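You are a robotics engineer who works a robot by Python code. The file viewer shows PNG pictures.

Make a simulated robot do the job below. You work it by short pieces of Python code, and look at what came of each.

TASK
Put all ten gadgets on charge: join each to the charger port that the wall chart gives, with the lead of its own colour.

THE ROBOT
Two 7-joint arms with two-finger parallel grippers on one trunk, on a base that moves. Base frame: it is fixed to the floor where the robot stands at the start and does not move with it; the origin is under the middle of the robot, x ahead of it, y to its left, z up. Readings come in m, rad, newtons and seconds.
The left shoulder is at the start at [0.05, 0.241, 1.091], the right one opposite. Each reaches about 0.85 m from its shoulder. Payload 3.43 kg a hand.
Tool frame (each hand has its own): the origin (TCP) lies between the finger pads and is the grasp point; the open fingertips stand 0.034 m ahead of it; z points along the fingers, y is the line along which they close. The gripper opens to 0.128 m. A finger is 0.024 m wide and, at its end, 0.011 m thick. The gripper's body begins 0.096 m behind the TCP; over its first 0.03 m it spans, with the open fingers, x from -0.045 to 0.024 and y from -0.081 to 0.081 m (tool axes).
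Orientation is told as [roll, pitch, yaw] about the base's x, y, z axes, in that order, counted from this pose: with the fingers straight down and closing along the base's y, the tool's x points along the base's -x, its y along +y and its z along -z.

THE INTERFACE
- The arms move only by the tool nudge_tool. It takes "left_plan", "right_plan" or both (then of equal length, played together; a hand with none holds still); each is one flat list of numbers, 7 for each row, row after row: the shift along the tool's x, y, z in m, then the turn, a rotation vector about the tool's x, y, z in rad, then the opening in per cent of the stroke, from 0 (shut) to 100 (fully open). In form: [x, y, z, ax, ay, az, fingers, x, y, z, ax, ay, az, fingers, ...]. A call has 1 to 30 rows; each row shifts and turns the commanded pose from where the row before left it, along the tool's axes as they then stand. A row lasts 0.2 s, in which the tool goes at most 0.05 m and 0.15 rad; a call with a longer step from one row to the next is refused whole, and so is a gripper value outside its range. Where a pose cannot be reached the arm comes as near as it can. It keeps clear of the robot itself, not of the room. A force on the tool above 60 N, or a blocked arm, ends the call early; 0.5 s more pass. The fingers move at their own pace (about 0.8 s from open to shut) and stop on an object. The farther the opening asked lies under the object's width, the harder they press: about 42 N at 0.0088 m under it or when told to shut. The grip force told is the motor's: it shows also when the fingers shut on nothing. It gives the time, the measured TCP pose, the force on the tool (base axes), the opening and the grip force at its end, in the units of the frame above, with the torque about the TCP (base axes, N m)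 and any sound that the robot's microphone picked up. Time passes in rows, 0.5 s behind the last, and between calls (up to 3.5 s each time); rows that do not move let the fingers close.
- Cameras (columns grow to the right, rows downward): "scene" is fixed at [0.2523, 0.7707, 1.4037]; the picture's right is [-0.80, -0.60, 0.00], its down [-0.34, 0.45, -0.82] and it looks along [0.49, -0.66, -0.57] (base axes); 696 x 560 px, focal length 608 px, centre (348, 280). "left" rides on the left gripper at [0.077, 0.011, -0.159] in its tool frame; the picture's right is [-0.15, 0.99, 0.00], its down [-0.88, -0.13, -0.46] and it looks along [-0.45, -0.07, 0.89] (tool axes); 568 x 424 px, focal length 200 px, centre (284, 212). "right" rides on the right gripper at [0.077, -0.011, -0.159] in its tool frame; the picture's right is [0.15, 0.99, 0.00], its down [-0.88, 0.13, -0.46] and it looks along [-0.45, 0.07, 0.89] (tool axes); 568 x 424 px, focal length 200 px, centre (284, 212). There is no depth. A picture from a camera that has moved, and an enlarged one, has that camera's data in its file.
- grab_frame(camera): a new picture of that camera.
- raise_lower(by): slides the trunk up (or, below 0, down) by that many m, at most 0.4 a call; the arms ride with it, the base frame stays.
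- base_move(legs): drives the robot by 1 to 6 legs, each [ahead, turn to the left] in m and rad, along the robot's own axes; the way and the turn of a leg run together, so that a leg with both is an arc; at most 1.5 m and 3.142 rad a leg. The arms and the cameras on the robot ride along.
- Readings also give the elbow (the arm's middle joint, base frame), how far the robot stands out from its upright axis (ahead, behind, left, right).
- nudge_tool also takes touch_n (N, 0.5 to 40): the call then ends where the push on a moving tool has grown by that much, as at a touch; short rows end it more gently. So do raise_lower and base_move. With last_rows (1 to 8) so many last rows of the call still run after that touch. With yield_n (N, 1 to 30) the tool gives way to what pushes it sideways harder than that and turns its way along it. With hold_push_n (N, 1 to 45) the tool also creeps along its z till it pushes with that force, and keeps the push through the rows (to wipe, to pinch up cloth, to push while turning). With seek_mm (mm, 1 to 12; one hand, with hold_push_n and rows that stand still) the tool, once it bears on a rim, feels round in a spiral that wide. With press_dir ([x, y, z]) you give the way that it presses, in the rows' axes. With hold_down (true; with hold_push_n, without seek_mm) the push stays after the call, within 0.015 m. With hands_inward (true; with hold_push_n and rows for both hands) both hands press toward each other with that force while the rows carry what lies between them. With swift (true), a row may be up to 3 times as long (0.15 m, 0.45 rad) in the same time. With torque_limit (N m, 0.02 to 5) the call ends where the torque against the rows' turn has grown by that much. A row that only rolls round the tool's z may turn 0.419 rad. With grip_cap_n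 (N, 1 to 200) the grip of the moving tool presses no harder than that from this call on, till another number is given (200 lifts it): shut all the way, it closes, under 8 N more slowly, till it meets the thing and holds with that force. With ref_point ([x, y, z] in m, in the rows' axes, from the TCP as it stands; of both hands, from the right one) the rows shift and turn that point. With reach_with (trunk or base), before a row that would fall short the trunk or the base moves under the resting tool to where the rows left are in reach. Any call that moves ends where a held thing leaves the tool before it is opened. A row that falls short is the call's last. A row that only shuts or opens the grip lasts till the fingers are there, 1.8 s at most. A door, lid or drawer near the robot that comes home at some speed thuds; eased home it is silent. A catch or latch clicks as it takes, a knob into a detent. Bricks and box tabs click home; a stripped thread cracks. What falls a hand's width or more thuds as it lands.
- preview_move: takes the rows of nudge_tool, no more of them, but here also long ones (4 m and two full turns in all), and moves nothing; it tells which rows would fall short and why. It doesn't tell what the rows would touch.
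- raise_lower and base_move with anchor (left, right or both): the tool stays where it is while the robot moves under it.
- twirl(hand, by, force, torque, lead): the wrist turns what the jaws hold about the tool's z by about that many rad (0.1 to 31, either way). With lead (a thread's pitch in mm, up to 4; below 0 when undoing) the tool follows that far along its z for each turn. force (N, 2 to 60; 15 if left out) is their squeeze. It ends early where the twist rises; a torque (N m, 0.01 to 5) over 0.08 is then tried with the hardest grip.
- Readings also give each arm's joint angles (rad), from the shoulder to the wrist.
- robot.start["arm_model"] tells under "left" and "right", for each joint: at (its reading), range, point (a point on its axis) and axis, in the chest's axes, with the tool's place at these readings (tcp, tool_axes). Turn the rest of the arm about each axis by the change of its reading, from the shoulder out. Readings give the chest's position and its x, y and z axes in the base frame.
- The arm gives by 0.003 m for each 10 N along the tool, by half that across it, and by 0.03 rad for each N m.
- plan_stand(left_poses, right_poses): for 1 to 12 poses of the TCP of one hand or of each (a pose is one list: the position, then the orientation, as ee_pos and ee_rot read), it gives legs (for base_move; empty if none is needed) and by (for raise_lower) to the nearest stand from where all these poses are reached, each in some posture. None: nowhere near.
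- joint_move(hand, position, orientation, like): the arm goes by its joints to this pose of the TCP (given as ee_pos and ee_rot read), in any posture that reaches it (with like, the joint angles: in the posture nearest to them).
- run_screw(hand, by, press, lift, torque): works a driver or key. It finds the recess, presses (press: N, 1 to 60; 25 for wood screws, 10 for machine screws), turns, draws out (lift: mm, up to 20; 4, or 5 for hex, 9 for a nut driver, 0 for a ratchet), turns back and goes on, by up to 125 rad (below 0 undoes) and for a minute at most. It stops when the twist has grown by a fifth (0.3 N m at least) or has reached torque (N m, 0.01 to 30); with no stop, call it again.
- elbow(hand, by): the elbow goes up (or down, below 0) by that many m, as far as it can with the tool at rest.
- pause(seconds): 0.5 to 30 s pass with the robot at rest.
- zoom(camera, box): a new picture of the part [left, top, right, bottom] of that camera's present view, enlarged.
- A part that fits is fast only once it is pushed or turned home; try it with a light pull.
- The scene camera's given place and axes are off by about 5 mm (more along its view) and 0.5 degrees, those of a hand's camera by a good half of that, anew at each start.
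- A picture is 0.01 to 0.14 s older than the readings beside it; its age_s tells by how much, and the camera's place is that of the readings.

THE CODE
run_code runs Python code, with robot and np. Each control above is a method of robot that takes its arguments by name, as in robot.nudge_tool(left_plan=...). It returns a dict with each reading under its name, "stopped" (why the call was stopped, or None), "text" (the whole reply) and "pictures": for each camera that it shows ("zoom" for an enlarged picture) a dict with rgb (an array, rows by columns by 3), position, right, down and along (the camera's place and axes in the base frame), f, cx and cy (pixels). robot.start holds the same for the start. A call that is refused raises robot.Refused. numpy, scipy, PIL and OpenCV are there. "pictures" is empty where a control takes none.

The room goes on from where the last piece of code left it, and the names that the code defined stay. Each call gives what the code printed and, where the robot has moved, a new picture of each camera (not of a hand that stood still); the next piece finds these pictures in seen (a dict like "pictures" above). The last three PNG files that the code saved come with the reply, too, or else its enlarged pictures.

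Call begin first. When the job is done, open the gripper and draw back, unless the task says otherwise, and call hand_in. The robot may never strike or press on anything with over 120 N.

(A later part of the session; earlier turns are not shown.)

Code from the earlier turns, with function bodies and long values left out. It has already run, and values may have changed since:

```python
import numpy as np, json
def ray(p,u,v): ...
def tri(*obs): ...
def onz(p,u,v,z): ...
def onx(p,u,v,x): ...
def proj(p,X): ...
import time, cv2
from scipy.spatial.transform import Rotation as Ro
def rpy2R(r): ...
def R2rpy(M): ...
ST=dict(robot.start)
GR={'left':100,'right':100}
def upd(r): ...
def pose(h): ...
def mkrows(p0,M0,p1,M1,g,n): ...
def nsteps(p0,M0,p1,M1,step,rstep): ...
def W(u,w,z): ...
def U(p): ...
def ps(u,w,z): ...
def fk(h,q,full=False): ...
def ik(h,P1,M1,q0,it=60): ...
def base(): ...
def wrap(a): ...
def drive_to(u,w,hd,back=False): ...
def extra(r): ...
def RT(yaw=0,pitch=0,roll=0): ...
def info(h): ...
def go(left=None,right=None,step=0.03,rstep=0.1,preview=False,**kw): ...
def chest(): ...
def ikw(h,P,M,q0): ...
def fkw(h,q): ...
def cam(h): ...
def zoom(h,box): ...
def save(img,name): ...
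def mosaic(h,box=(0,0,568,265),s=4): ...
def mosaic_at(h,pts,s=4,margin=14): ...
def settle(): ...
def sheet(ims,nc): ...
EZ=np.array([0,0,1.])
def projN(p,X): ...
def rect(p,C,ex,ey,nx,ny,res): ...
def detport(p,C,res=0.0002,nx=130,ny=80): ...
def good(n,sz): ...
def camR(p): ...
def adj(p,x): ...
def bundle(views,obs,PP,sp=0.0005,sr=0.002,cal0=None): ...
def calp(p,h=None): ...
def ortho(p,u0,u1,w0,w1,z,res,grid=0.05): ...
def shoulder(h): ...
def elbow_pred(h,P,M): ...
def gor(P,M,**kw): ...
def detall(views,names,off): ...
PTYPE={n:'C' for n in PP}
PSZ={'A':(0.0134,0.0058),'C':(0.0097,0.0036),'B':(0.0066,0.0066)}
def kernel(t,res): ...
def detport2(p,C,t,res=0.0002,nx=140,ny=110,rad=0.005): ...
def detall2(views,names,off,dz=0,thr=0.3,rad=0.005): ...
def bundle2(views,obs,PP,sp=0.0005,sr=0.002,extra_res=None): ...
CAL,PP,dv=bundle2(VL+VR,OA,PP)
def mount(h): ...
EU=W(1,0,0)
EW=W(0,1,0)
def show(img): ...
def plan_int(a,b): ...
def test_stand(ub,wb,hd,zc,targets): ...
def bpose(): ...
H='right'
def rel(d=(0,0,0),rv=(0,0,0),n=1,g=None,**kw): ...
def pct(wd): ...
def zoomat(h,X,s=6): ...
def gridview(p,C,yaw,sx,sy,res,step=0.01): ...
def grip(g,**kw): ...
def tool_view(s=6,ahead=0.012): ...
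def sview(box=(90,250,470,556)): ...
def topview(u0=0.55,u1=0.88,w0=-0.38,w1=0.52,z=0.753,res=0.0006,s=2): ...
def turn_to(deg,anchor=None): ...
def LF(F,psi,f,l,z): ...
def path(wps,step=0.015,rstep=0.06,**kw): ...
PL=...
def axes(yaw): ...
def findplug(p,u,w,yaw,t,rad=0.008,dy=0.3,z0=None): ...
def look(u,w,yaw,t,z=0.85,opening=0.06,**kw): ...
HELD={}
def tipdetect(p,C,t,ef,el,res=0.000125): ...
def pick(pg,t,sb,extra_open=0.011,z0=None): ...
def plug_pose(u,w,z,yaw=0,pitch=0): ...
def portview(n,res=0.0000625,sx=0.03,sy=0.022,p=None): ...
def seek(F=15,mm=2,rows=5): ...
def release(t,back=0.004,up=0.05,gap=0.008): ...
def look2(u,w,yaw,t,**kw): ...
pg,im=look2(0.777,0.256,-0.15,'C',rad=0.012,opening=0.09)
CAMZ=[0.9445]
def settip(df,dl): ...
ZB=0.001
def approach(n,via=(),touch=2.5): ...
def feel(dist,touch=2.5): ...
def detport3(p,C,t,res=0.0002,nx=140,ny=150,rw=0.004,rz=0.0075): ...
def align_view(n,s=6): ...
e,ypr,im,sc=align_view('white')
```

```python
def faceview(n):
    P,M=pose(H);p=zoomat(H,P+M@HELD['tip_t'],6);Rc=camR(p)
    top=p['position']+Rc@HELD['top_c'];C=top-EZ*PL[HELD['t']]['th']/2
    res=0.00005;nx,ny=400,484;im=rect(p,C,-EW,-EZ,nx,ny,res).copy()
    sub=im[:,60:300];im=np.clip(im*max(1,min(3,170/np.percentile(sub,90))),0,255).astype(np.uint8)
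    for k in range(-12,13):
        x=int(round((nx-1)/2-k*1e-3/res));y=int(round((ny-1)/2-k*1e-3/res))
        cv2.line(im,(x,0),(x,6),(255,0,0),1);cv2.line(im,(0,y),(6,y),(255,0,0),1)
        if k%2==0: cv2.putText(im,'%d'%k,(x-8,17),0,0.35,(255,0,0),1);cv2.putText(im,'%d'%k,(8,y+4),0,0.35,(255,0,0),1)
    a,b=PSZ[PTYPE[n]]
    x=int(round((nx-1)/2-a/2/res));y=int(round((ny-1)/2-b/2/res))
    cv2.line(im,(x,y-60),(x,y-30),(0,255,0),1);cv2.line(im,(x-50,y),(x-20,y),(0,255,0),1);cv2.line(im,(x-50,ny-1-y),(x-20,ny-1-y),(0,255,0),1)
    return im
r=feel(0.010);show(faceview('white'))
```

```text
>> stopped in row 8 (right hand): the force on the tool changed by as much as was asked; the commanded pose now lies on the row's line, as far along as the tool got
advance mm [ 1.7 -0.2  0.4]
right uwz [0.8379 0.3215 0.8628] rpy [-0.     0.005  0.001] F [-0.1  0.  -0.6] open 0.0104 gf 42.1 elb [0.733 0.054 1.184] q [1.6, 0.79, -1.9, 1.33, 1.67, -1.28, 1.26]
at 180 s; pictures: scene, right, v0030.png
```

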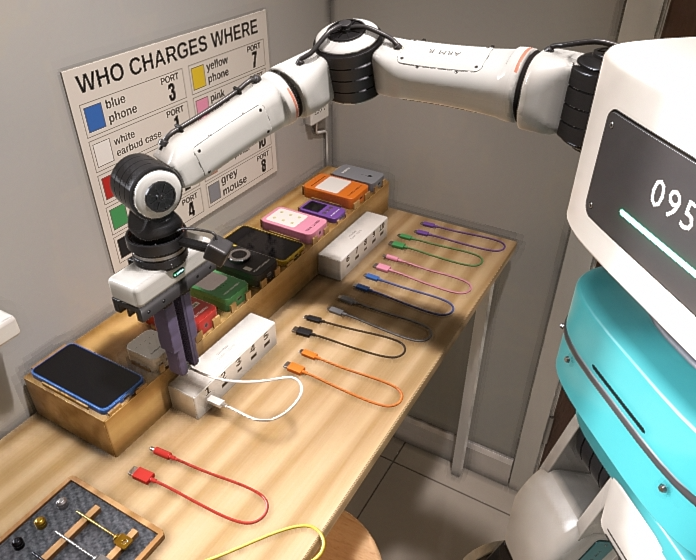

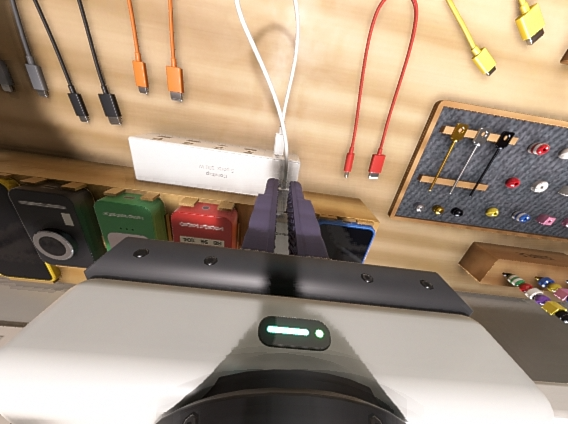

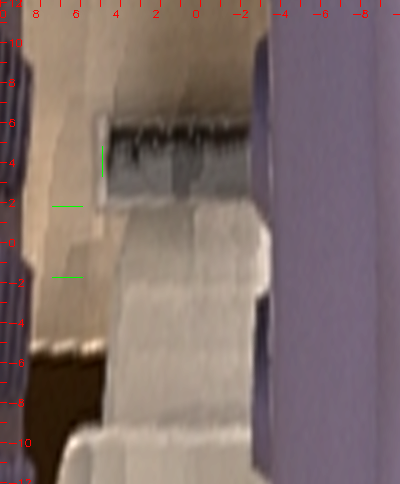

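```python
r=feel(0.008,3.5);show(faceview('white'))
```

```text
>> stopped in row 2 (right hand): the force on the tool changed by as much as was asked; the commanded pose now lies on the row's line, as far along as the tool got
advance mm [0.3 0.3 0.5]
right uwz [0.8383 0.3218 0.8633] rpy [-0.     0.005  0.001] F [ 0.6 -0.4  0.6] open 0.0104 gf 41.7 elb [0.733 0.056 1.185] q [1.6, 0.78, -1.9, 1.33, 1.67, -1.28, 1.26]
at 181 s; pictures: scene, v0031.png
```

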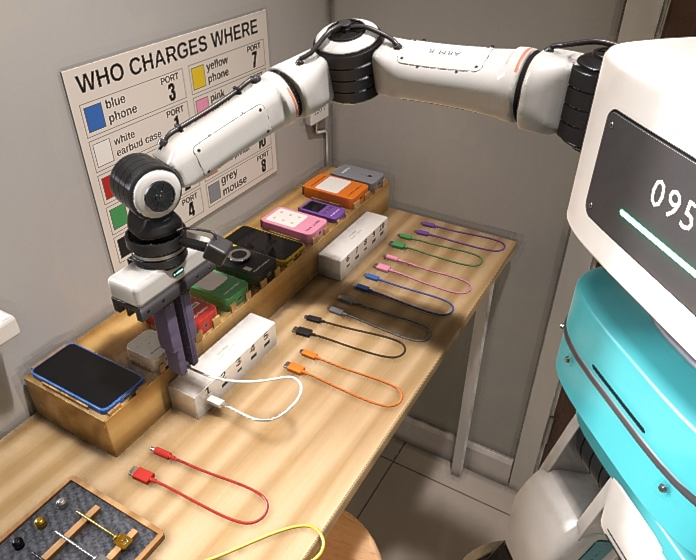

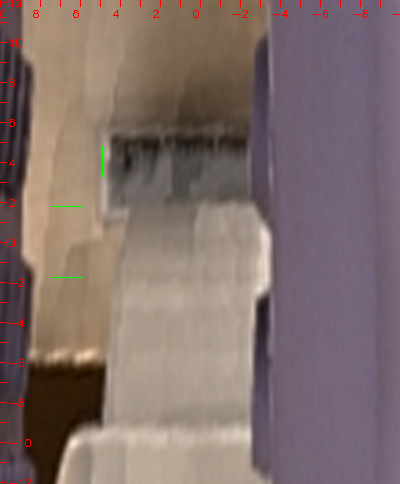

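```python
def meanF(s=1.0):
    r=upd(robot.pause(seconds=s));return U(r.get(H+'_mean force',r[H+'_force']))
print('F',meanF())
ims=[]
for k in range(3):
    rel((0.001,0,0),n=2);print('F',np.round(meanF(),2),np.round(ST[H+'_wrist_torque'],3));info(H);ims.append(faceview('white'))
show(np.hstack(ims));show(zoomat('scene',PP['white'])['rgb'])
```

```text
F [-0.1664 -0.1316  0.03  ]
F [-0.9  -0.48  0.29] [-0.03  0.07 -0.04]
right uwz [0.8387 0.3224 0.8631] rpy [-0.     0.005  0.001] F [-0.6 -0.5  0.7] open 0.0104 gf 41.8 elb [0.733 0.056 1.185] q [1.59, 0.78, -1.9, 1.32, 1.67, -1.28, 1.25]
F [-1.92  0.72 -0.39] [0.01 0.07 0.  ]
right uwz [0.8401 0.322  0.8637] rpy [-0.001  0.007  0.002] F [-2.3  0.9  0.4] open 0.0104 gf 41.9 elb [0.733 0.056 1.185] q [1.59, 0.78, -1.89, 1.32, 1.67, -1.28, 1.25]
F [-2.49 -0.34  0.01] [-0.02  0.11 -0.01]
right uwz [0.8403 0.3222 0.8637] rpy [-0.002  0.007  0.002] F [-1.9 -0.4 -1.4] open 0.0104 gf 41.8 elb [0.732 0.055 1.184] q [1.59, 0.78, -1.89, 1.31, 1.67, -1.28, 1.25]
at 187 s; pictures: scene, v0032.png, v0033.png
```

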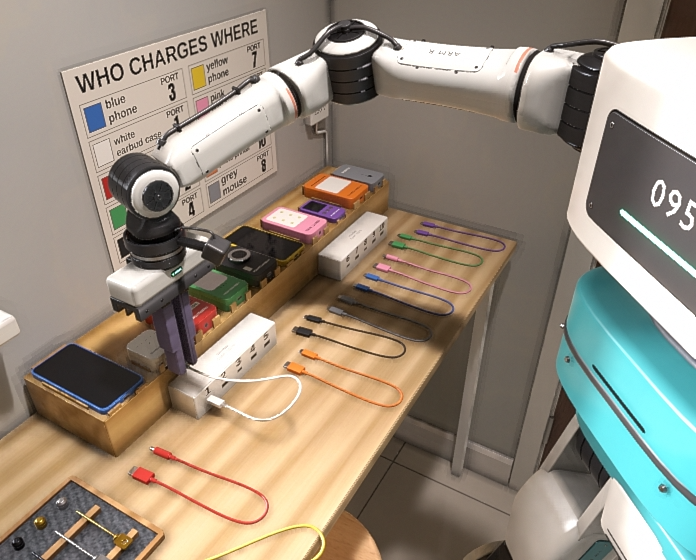

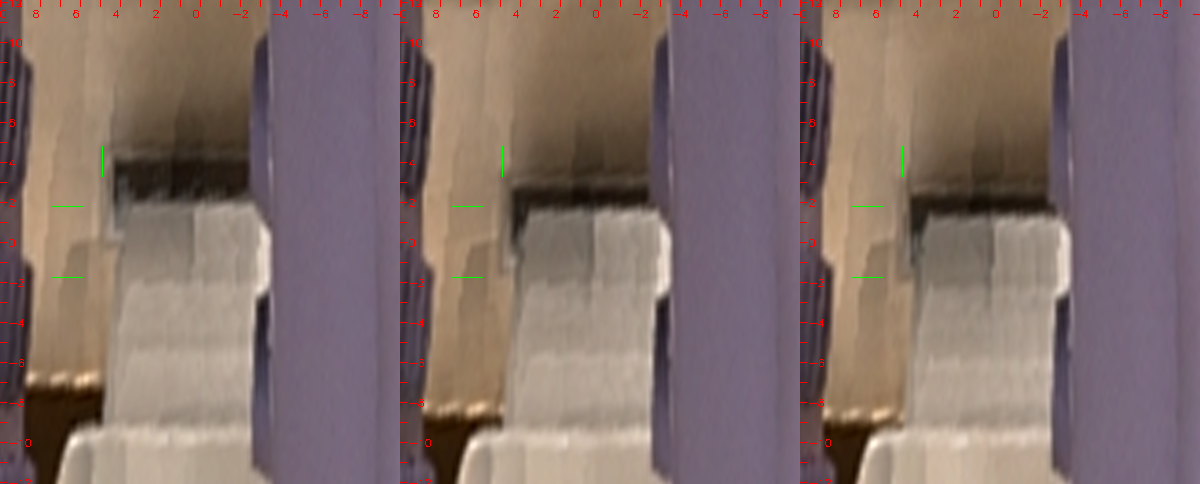

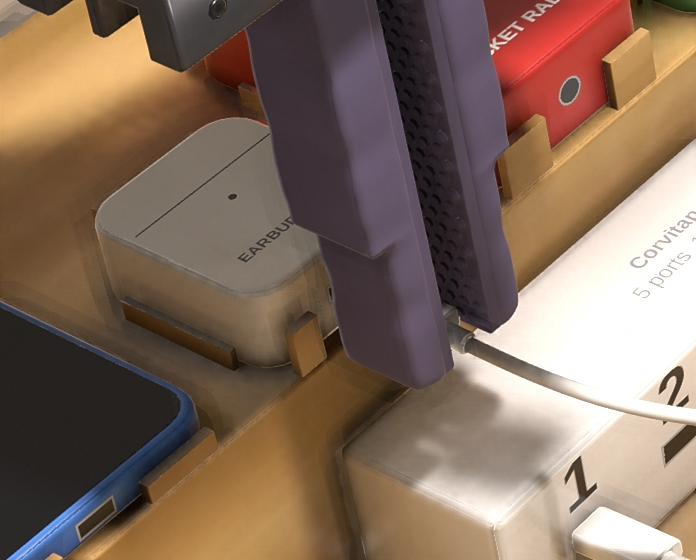

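```python
P0=U(pose(H)[0])
r=seek(12,1);info(H)
print('advance mm',(U(pose(H)[0])-P0)*1e3,r.get(H+'_mean force'))
show(np.hstack([cv2.resize(tool_view()['rgb'],(750,560)),zoomat('scene',PP['white'])['rgb']]))
```

```text
>> the right tool went since the first touch: [0.0046, 0.0003, 0.0012]
right uwz [0.8451 0.3211 0.8639] rpy [-0.006  0.059  0.01 ] F [-6.9  0.6  1. ] open 0.0104 gf 42.4 elb [0.735 0.059 1.173] q [1.53, 0.76, -1.8, 1.22, 1.69, -1.35, 1.16]
advance mm [ 4.8087 -1.0658  0.2   ] [-7.83, -1.28, 1.64]
at 204 s; pictures: scene, right, v0034.png
```

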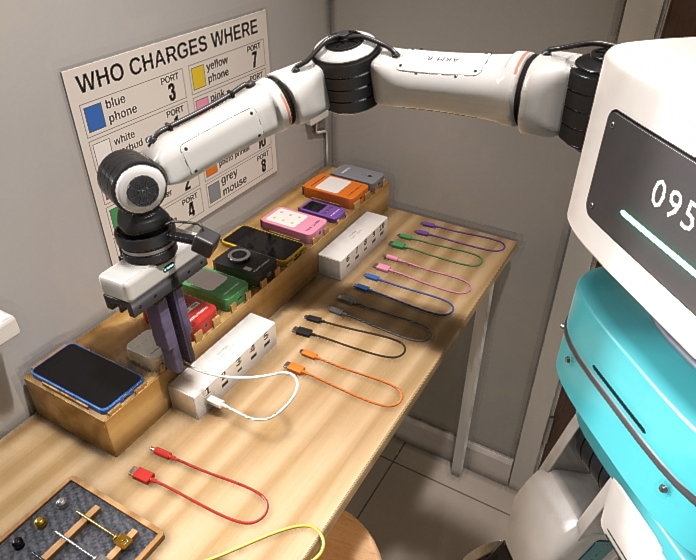

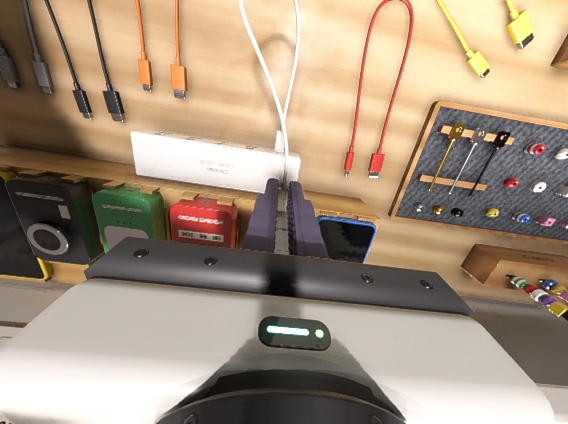

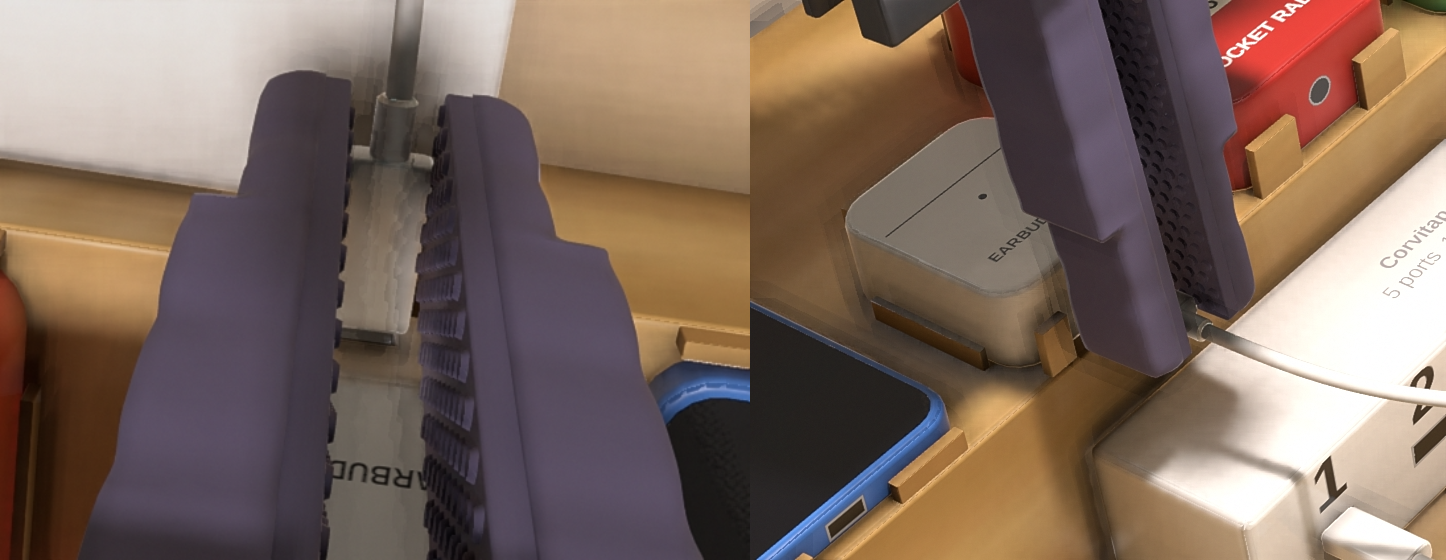

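```python
def push(F=15,rows=10):
    P,M=pose(H);d=M.T@EU
    r=upd(robot.nudge_tool(right_plan=[0,0,0,0,0,0,0]*rows,hold_push_n=F,press_dir=[float(x) for x in d]));extra(r);return r
P0=U(pose(H)[0])
r=push(15,10);info(H)
print('advance mm',(U(pose(H)[0])-P0)*1e3,r.get(H+'_mean force'))
show(np.hstack([cv2.resize(tool_view()['rgb'],(750,560)),zoomat('scene',PP['white'])['rgb']]))
```

```text
>> heard: snap
right uwz [0.8494 0.3214 0.8645] rpy [-0.001  0.072  0.005] F [-13.1   0.9   2.9] open 0.0104 gf 42.2 elb [0.728 0.065 1.171] q [1.53, 0.76, -1.79, 1.19, 1.7, -1.36, 1.14]
advance mm [4.2645 0.3067 0.6   ] [-12.6, -1.14, 2.04]
at 206 s; pictures: scene, right, v0035.png
```

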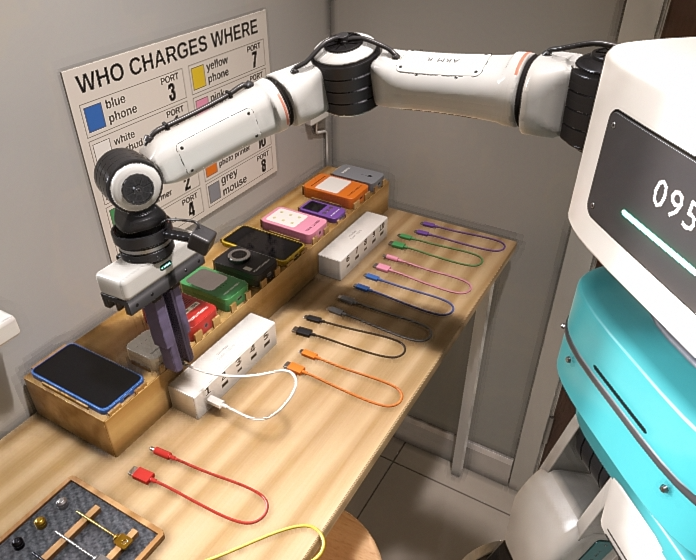

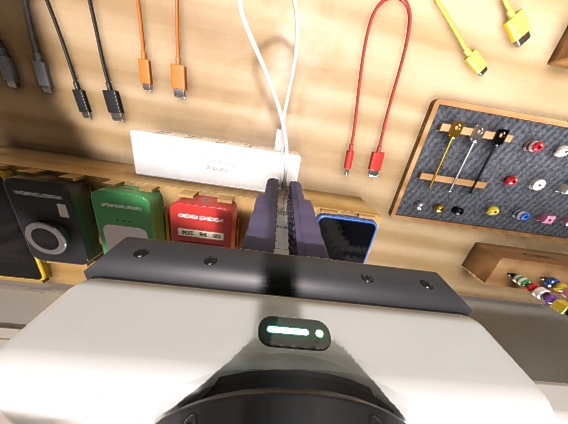

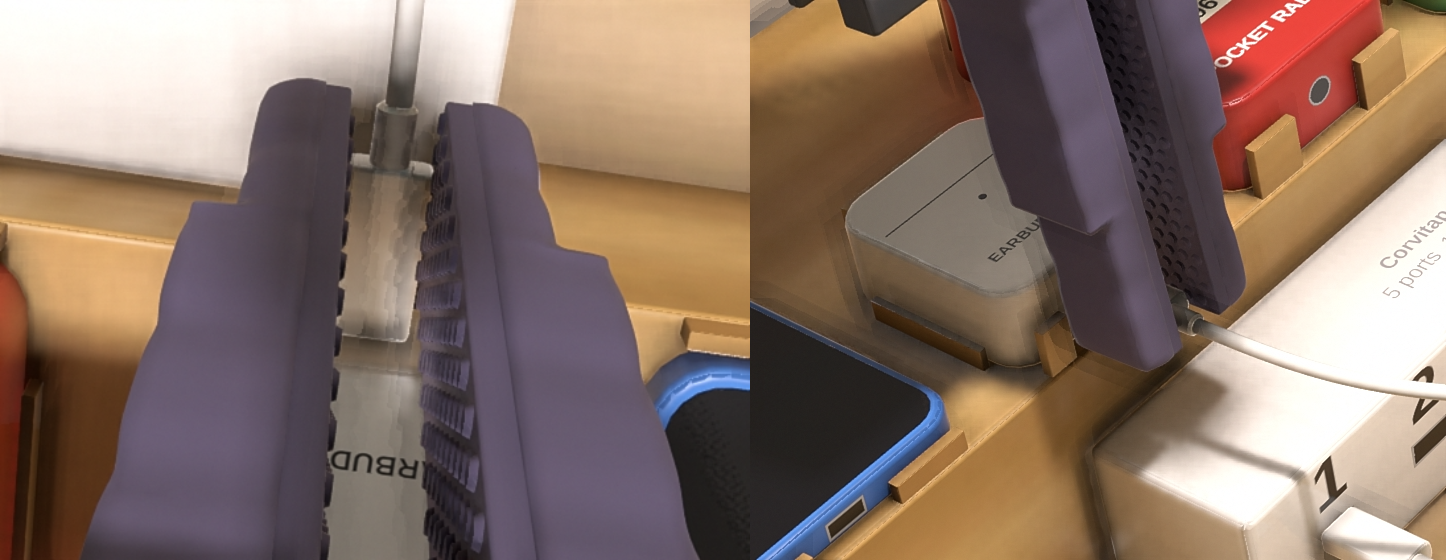

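```python
def unload(target=0.0):
    for k in range(5):
        F=meanF(0.6)
        if abs(F[0]-target)<1.2 and np.abs(F[1:]).max()<2.5: break
        d=np.clip([(F[0]-target)*0.0008,F[1]*0.0003,F[2]*0.0002],-0.008,0.008);rel(d,n=2)
    print('unloaded',np.round(F,1),k)
    return F
def finish(t,gap=0.008,up=0.045):
    unload(0);P0=U(pose(H)[0])
    F=unload(2.8);print('pull test moved mm',np.round((U(pose(H)[0])-P0)*1e3,1))
    unload(0);info(H)
    release(t,gap=gap,up=up)
finish('C')
GR[H]=pct(0.06);path([(W(0.76,0.15,0.92),RT())],step=0.03)
show(zoomat('scene',W(0.79,0.32,0.80),4)['rgb'])
```

```text
unloaded [-1.  -0.4  1.1] 1
unloaded [2.5 0.8 2. ] 1
pull test moved mm [-1.2  0.4  1.3]
unloaded [0.2 1.3 0.6] 1
right uwz [0.8468 0.3201 0.8638] rpy [0.    0.052 0.007] F [-0.4  0.   0.6] open 0.0104 gf 42.2 elb [0.731 0.06  1.17 ] q [1.53, 0.77, -1.79, 1.23, 1.68, -1.35, 1.17]
at 217 s; pictures: scene, right, v0036.png
```

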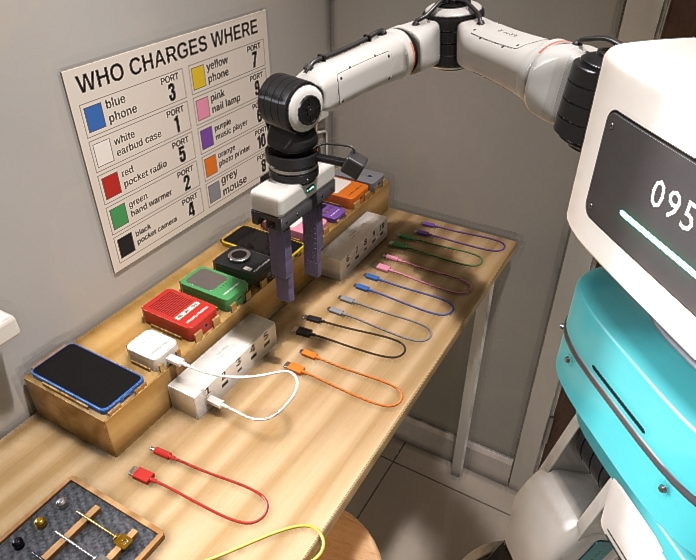

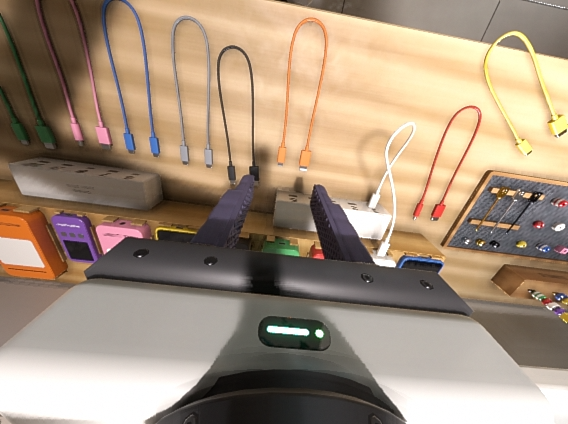

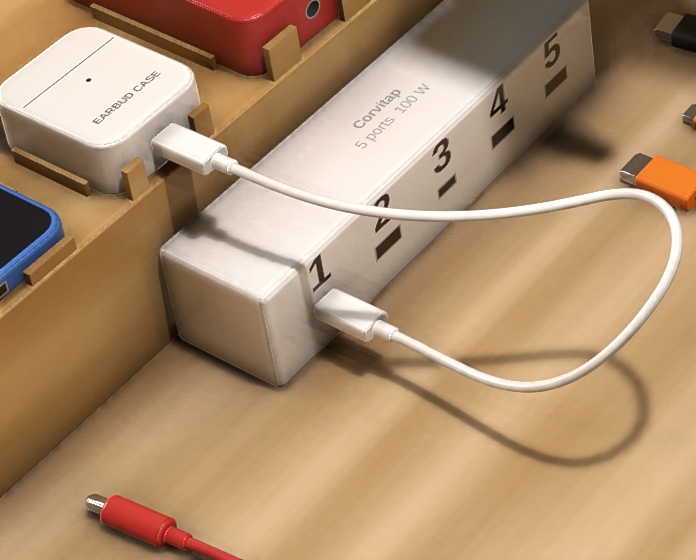

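```python
turn_to(25,'right')
pg,im=look2(0.763,-0.090,0,'C');show(im);info(H)
```

```text
base [ 0.2227  0.1961 25.071 ]
plug [ 0.767 -0.091  0.   ]
right uwz [ 0.758  -0.0914  0.851 ] rpy [-0.002  0.004 -0.005] F [ 0.1 -0.   1.3] open 0.0597 gf 0.0 elb [ 0.53  -0.268  1.173] q [1.54, 1.53, -1.84, 1.8, 1.5, -1.29, 0.73]
at 223 s; pictures: scene, right, left, v0037.png
```

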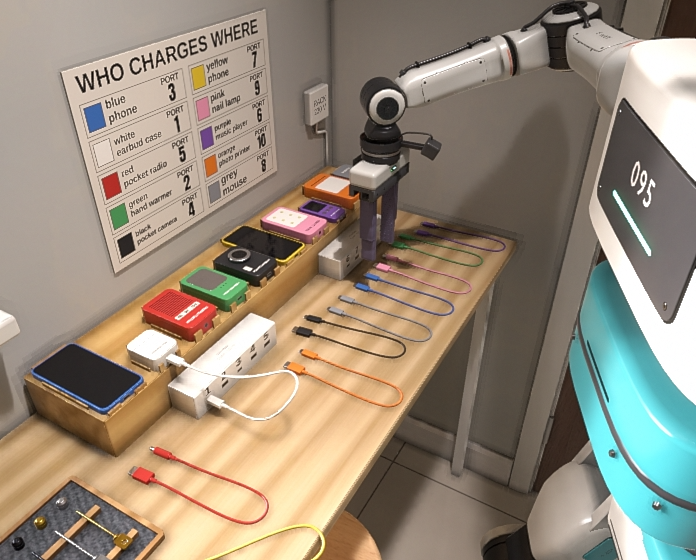

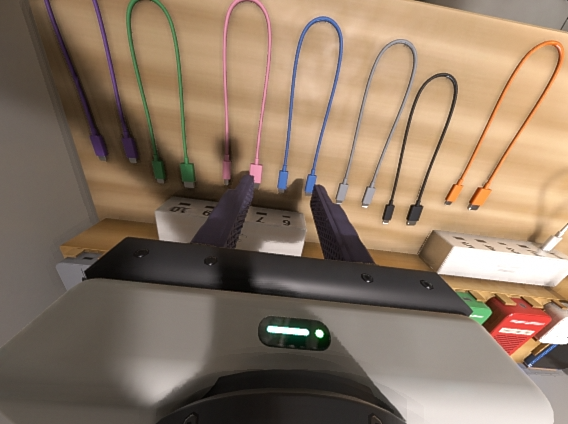

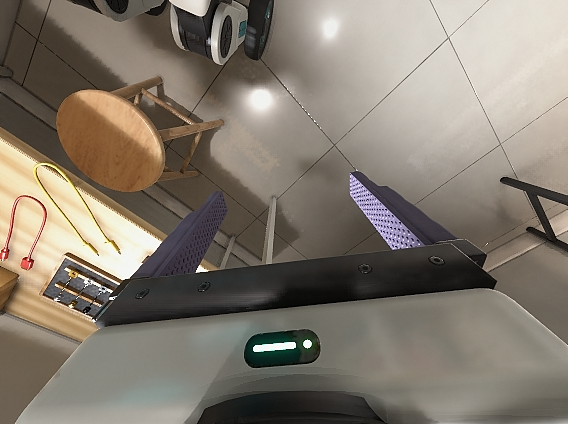

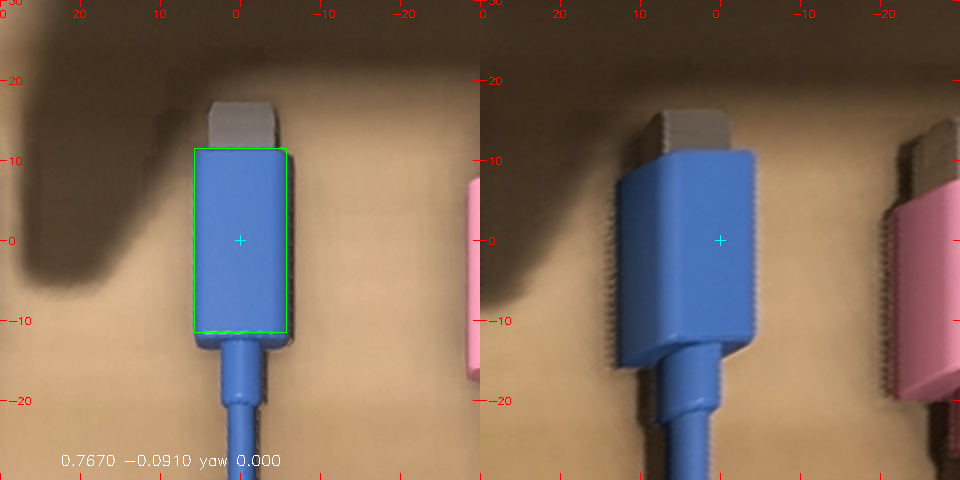

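```python
Rn=np.array([[0.1475,-0.8808,-0.4498],[0.989,0.131,0.0673],[0,-0.4548,0.8905]]);u_,s_,vt_=np.linalg.svd(Rn);Rn=u_@vt_
MP=np.array([0.077,-0.011,-0.159])+Rn@CAL['right'][:3];MR=Rn@Ro.from_rotvec(CAL['right'][3:]).as_matrix()
for c in([-0.0044,-0.0019,0.2148],[-0.005,0.0029,0.217]): print(MP+MR@np.array(c))
def toolcam(p):
    q=dict(p);q['position']=MP;q['right'],q['down'],q['along']=MR.T;return q
def inhand(t,sb,x=None,y=0.0,p=None):
    """grid view of the held plug in the tool frame"""
    d=PL[t];p=p or tool_view();q=toolcam(p);zt=0.0335-d['h']/2-d['th']/2
    C=np.array([-(0.012+sb+d['tl']) if x is None else x,y,zt]);res=0.0000625;n=480
    im=rect(q,C,np.array([0,-1.,0]),np.array([1.,0,0]),n,n,res).copy()
    return im,C,res
def lift(u,w,side,yaw=0,top=1.135):
    F=(u,w)
    return path([(LF(F,yaw,-0.005,0,0.86),RT(yaw)),(LF(F,yaw,-0.01,side*0.015,0.96),RT(yaw)),(LF(F,yaw,0.02,side*0.025,1.03),RT(yaw,-0.15)),(LF(F,yaw,0.07,side*0.03,1.09),RT(yaw,-0.3)),(LF(F,yaw,0.08,side*0.03,top),RT(yaw,-0.3))],step=0.018)
im=pick(pg,'C',0.004)
im2,C,res=inhand('C',0.004);show(np.hstack([im,im2]));print(C)
```

```text
[-0.0203 -0.0001  0.0309]
[-0.0256  0.0001  0.0306]
  >> stopped in row 7 (right hand): the force on the tool changed by as much as was asked; the commanded pose now lies on the row's line, as far along as the tool got
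touch z 0.7841 True
right uwz [ 0.7606 -0.0911  0.7841] rpy [-0.001  0.005  0.005] F [ 0.2 -0.1  0.7] open 0.0108 gf 42.1 elb [ 0.556 -0.25   1.164] q [1.42, 1.43, -1.93, 1.7, 1.48, -1.07, 0.73]
[-0.0222  0.      0.029 ]
at 229 s; pictures: scene, right, v0038.png
```

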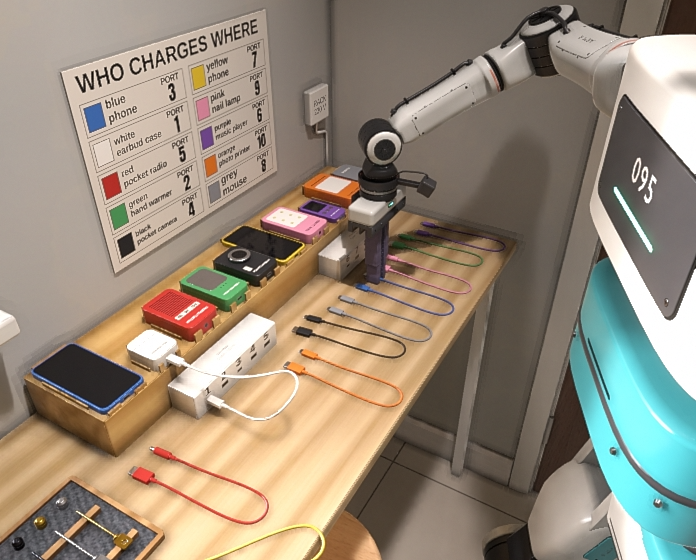

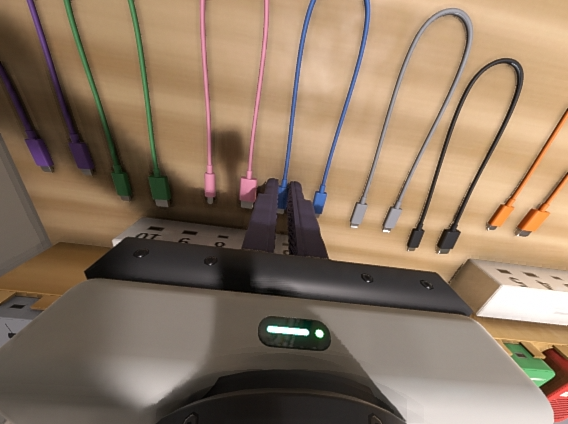

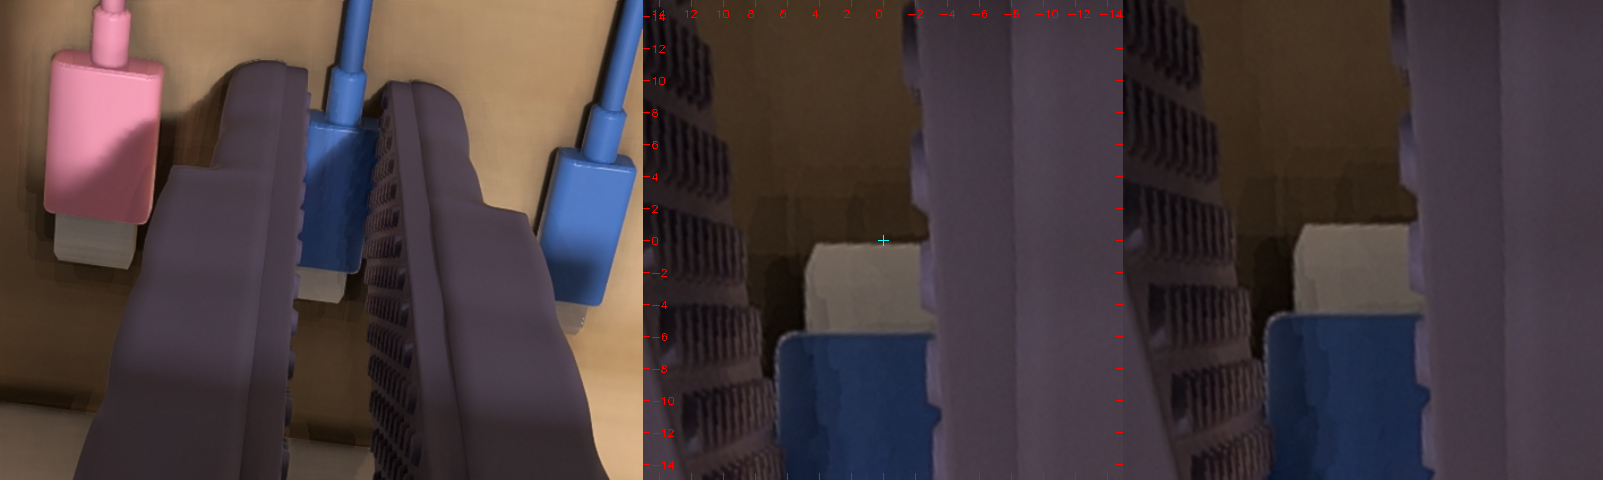

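```python
def settip2(df=None):
    t=HELD['t'];d=PL[t];im,C,res=inhand(t,HELD['sb'],p=HELD['p'])
    if df is None:
        lab=cv2.cvtColor(im,cv2.COLOR_RGB2LAB).astype(np.float32)
        c=lab[:,240-int((d['tw']/2-0.0012)/res):240].mean(1);c=cv2.GaussianBlur(c,(1,0),sigmaX=0.01,sigmaY=2)
        g=np.linalg.norm(np.gradient(c,axis=0),axis=1);g=np.sqrt(g)
        off=int((d['tl']-(d['h']-d['th'])/2*0.45)/res);gd=cv2.dilate(g[:,None],np.ones((9,1),np.uint8))[:,0]
        js=np.arange(240-56,240+57);j=js[np.argmax(g[js]+gd[js+off])];df=(239.5-j)*res*1e3
    top=C+np.array([-df*1e-3,0,0]);tip=top+np.array([0,0,d['th']/2])
    M=HELD['M'];HELD['Mrel']=np.array([HELD['ef'],HELD['el'],EZ])@M
    HELD['tip_t']=tip;HELD['top_c']=MR.T@(top-MP);HELD['tip_c']=MR.T@(tip-MP);HELD['ax_c']=MR.T@HELD['Mrel'].T
    y=int(round(239.5-df*1e-3/res));x=int(240-d['tw']/2/res)
    cv2.line(im,(x-40,y),(x-5,y),(255,0,0),1);cv2.line(im,(x,y-40),(x,y-5),(255,0,0),1)
    print('tip_t',tip);return im
def grab(pg,t,sb,**kw):
    im=pick(pg,t,sb,**kw)
    if im is None: return None
    return np.hstack([im[:,:643],settip2()])
show(settip2())
lift(0.761,-0.091,+1);info(H)
```

```text
tip_t [-0.0232  0.      0.0303]
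right uwz [ 0.8415 -0.0613  1.135 ] rpy [-0.002 -0.307 -0.   ] F [-0.  -1.1  0. ] open 0.0108 gf 42.3 elb [ 0.571 -0.237  1.215] q [1.87, 1.35, -1.36, 1.66, 1.47, -1.84, 0.71]
at 235 s; pictures: scene, right, v0039.png
```

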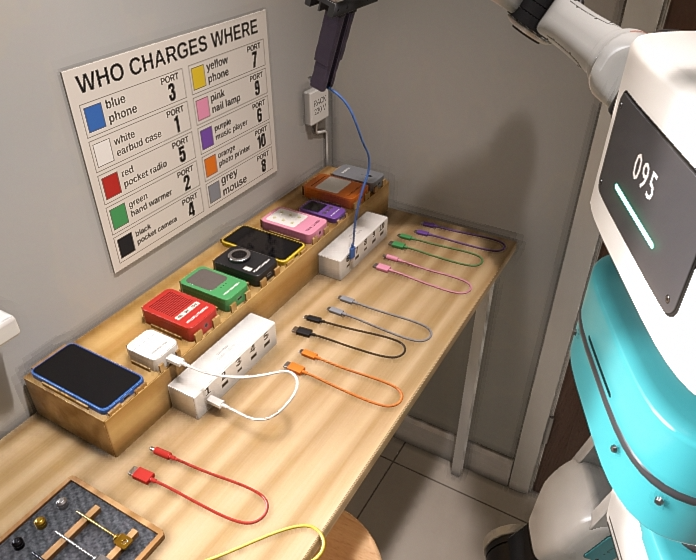

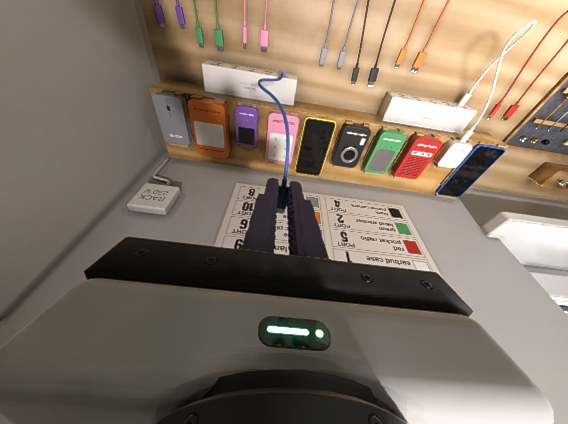

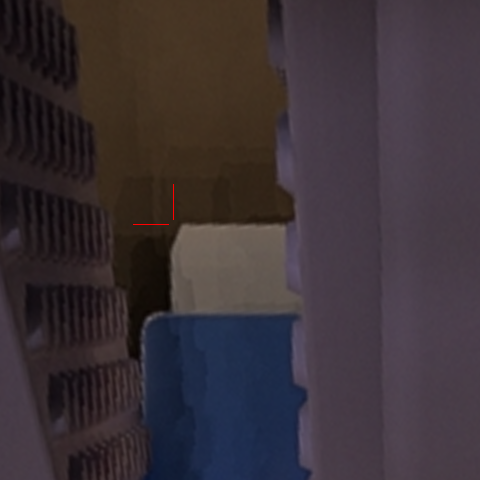

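```python
path([(W(0.835,0.255,1.135),RT(0,-0.3))],step=0.012);upd(robot.pause(seconds=3));info(H)
a=zoomat(H,W(0.77,0.255,0.80),3);b=zoomat('scene',W(0.77,0.255,0.80),3);hv=(a,b)
show(np.hstack([np.vstack([a['rgb'],np.zeros((136,568,3),np.uint8)]),b['rgb']]))
```

```text
right uwz [0.8345 0.2553 1.1375] rpy [ 0.004 -0.303 -0.004] F [-0.4  0.9 -0.3] open 0.0108 gf 41.4 elb [ 0.664 -0.015  1.272] q [1.9, 0.53, -1.5, 1.35, 1.51, -1.76, 1.23]
at 247 s; pictures: scene, right, v0040.png
```

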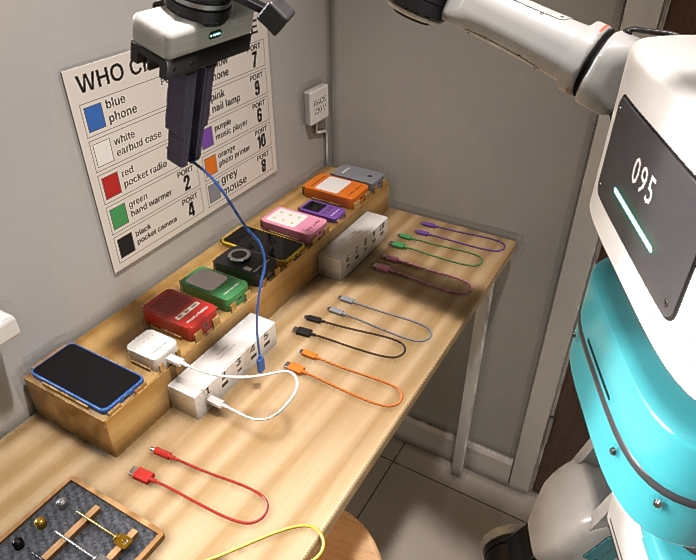

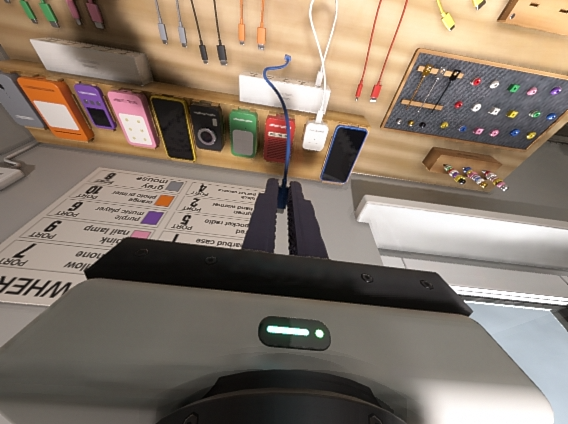

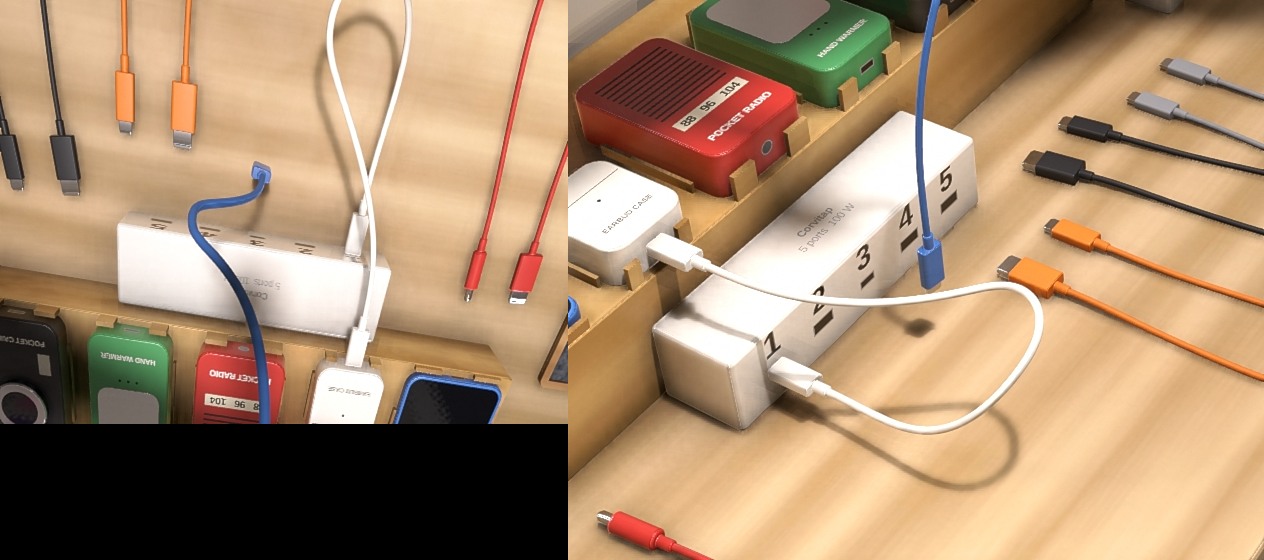

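```python
print(U(tri((hv[0],262,171),(hv[1],931-568,272))[0]))
def lay(u,w,side,yaw=0,z1=1.095,f0=0.085):
    """u,w: final TCP place of the held plug; the free plug lands 'side' of it"""
    F=(u,w)
    return path([(LF(F,yaw,f0,side*0.038,z1),RT(yaw,-0.3)),(LF(F,yaw,0.02,side*0.035,1.055),RT(yaw,-0.2)),(LF(F,yaw,-0.03,side*0.02,1.0),RT(yaw,-0.1)),(LF(F,yaw,-0.03,side*0.012,0.94),RT(yaw)),(LF(F,yaw,-0.015,side*0.004,0.87),RT(yaw))],step=0.015)
path([(W(0.845,0.27,1.135),RT(0,-0.3))],step=0.005);upd(robot.pause(seconds=1.5))
lay(0.76,0.228,+1);info(H)
show(zoomat('scene',W(0.73,0.25,0.78),3)['rgb'])
```

```text
[0.7718 0.2417 0.7934]
right uwz [0.7477 0.2293 0.8706] rpy [-0.004 -0.009  0.007] F [ 0.2  0.6 -1. ] open 0.0108 gf 42.1 elb [ 0.672 -0.058  1.152] q [1.45, 0.69, -1.64, 1.64, 1.46, -1.43, 1.39]
at 258 s; pictures: scene, right, v0041.png
```

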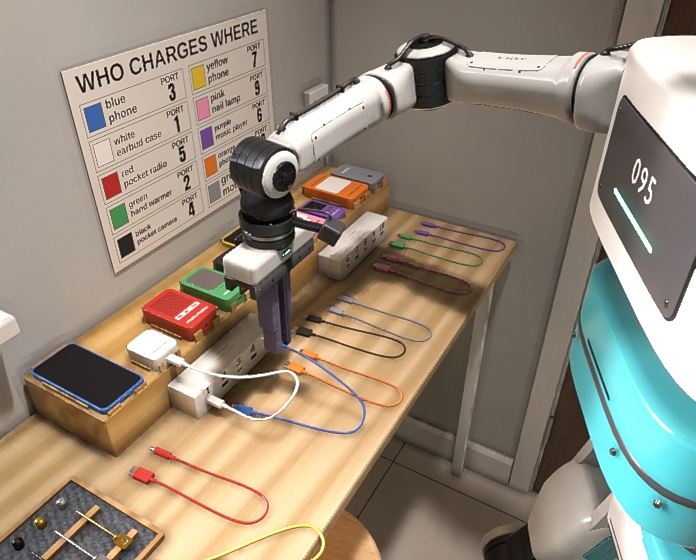

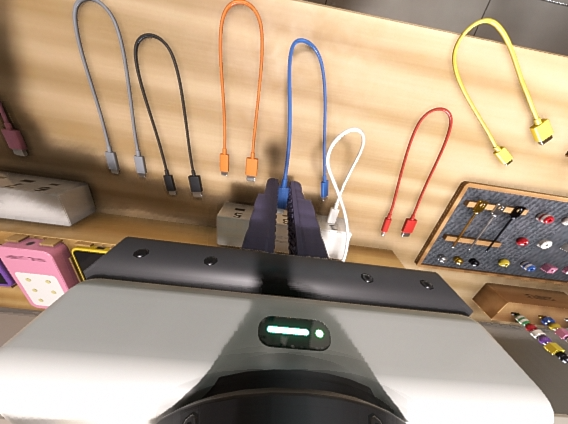

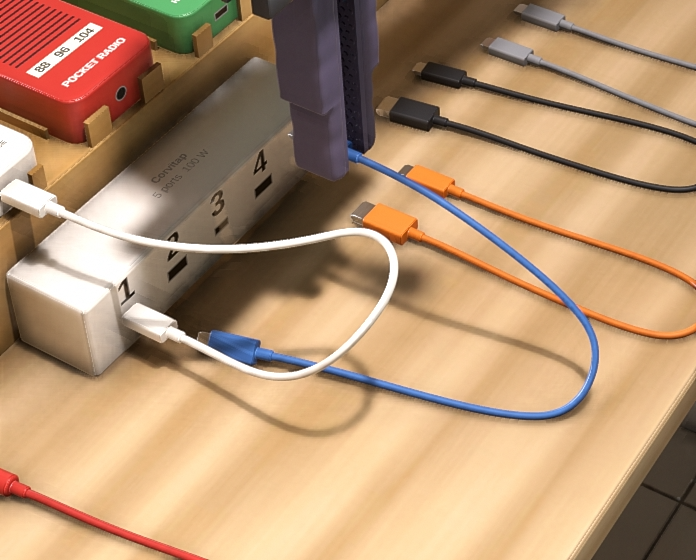

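```python
path([(W(0.735,0.222,0.82),RT(-0.1)),(W(0.72,0.222,0.80),RT(-0.1))],step=0.01);settle()
show(zoomat('scene',W(0.73,0.25,0.78),3)['rgb'])
```

```text
at 260 s; pictures: scene, right, v0042.png
```

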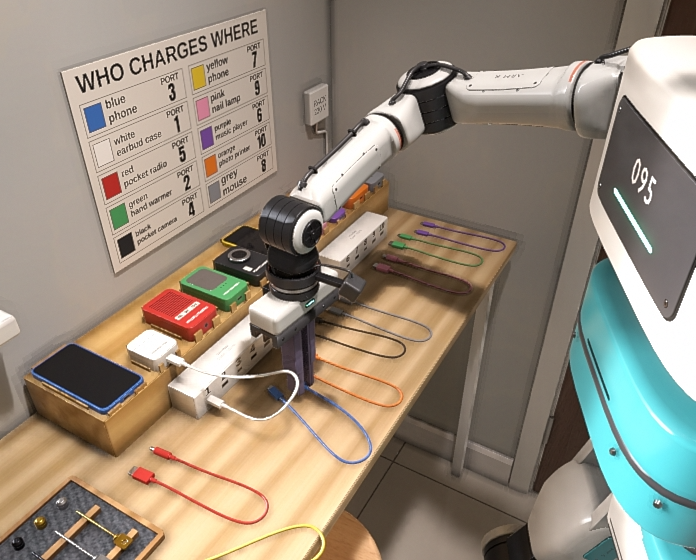

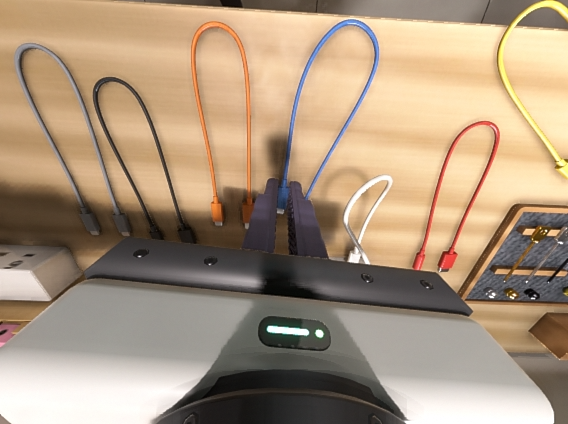

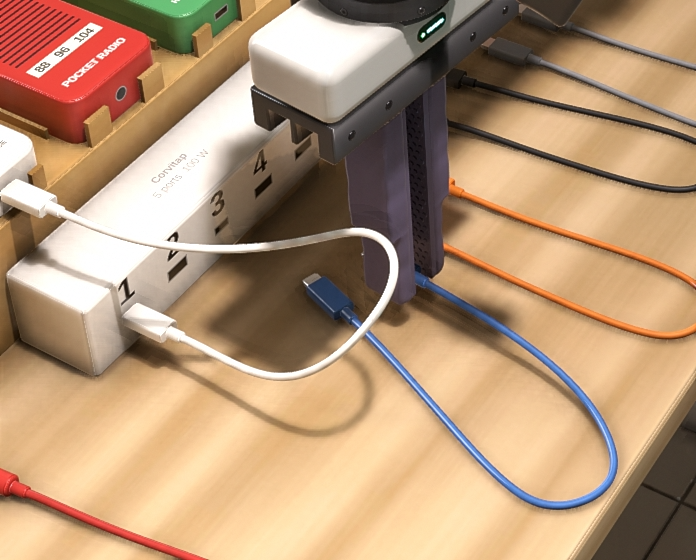

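```python
path([(W(0.745,0.228,0.815),RT(0.1)),(W(0.77,0.24,0.81),RT(0.1))],step=0.008);settle()
a=zoomat('scene',W(0.73,0.25,0.78),3)['rgb']
ZB=0.0005
e,im=approach('p3')
show(np.hstack([a,zoomat('scene',W(0.73,0.25,0.78),3)['rgb']]));show(im)
```

```text
right uwz [0.7834 0.241  0.7999] rpy [ 0.001  0.006 -0.004] F [-0.1 -0.2  0.6] open 0.0108 gf 41.9 elb [ 0.671 -0.025  1.117] q [1.33, 0.58, -1.66, 1.35, 1.42, -1.32, 1.25]
p3 score 0.48 port-map [-0.2  0.3 -0.1] port-tip [ 6.7  1.6 -1.6] by ee [ 6.3  1.9 -0.1] ypr [-0.003 -0.001  0.002]
at 265 s; pictures: scene, right, v0043.png, v0044.png
```

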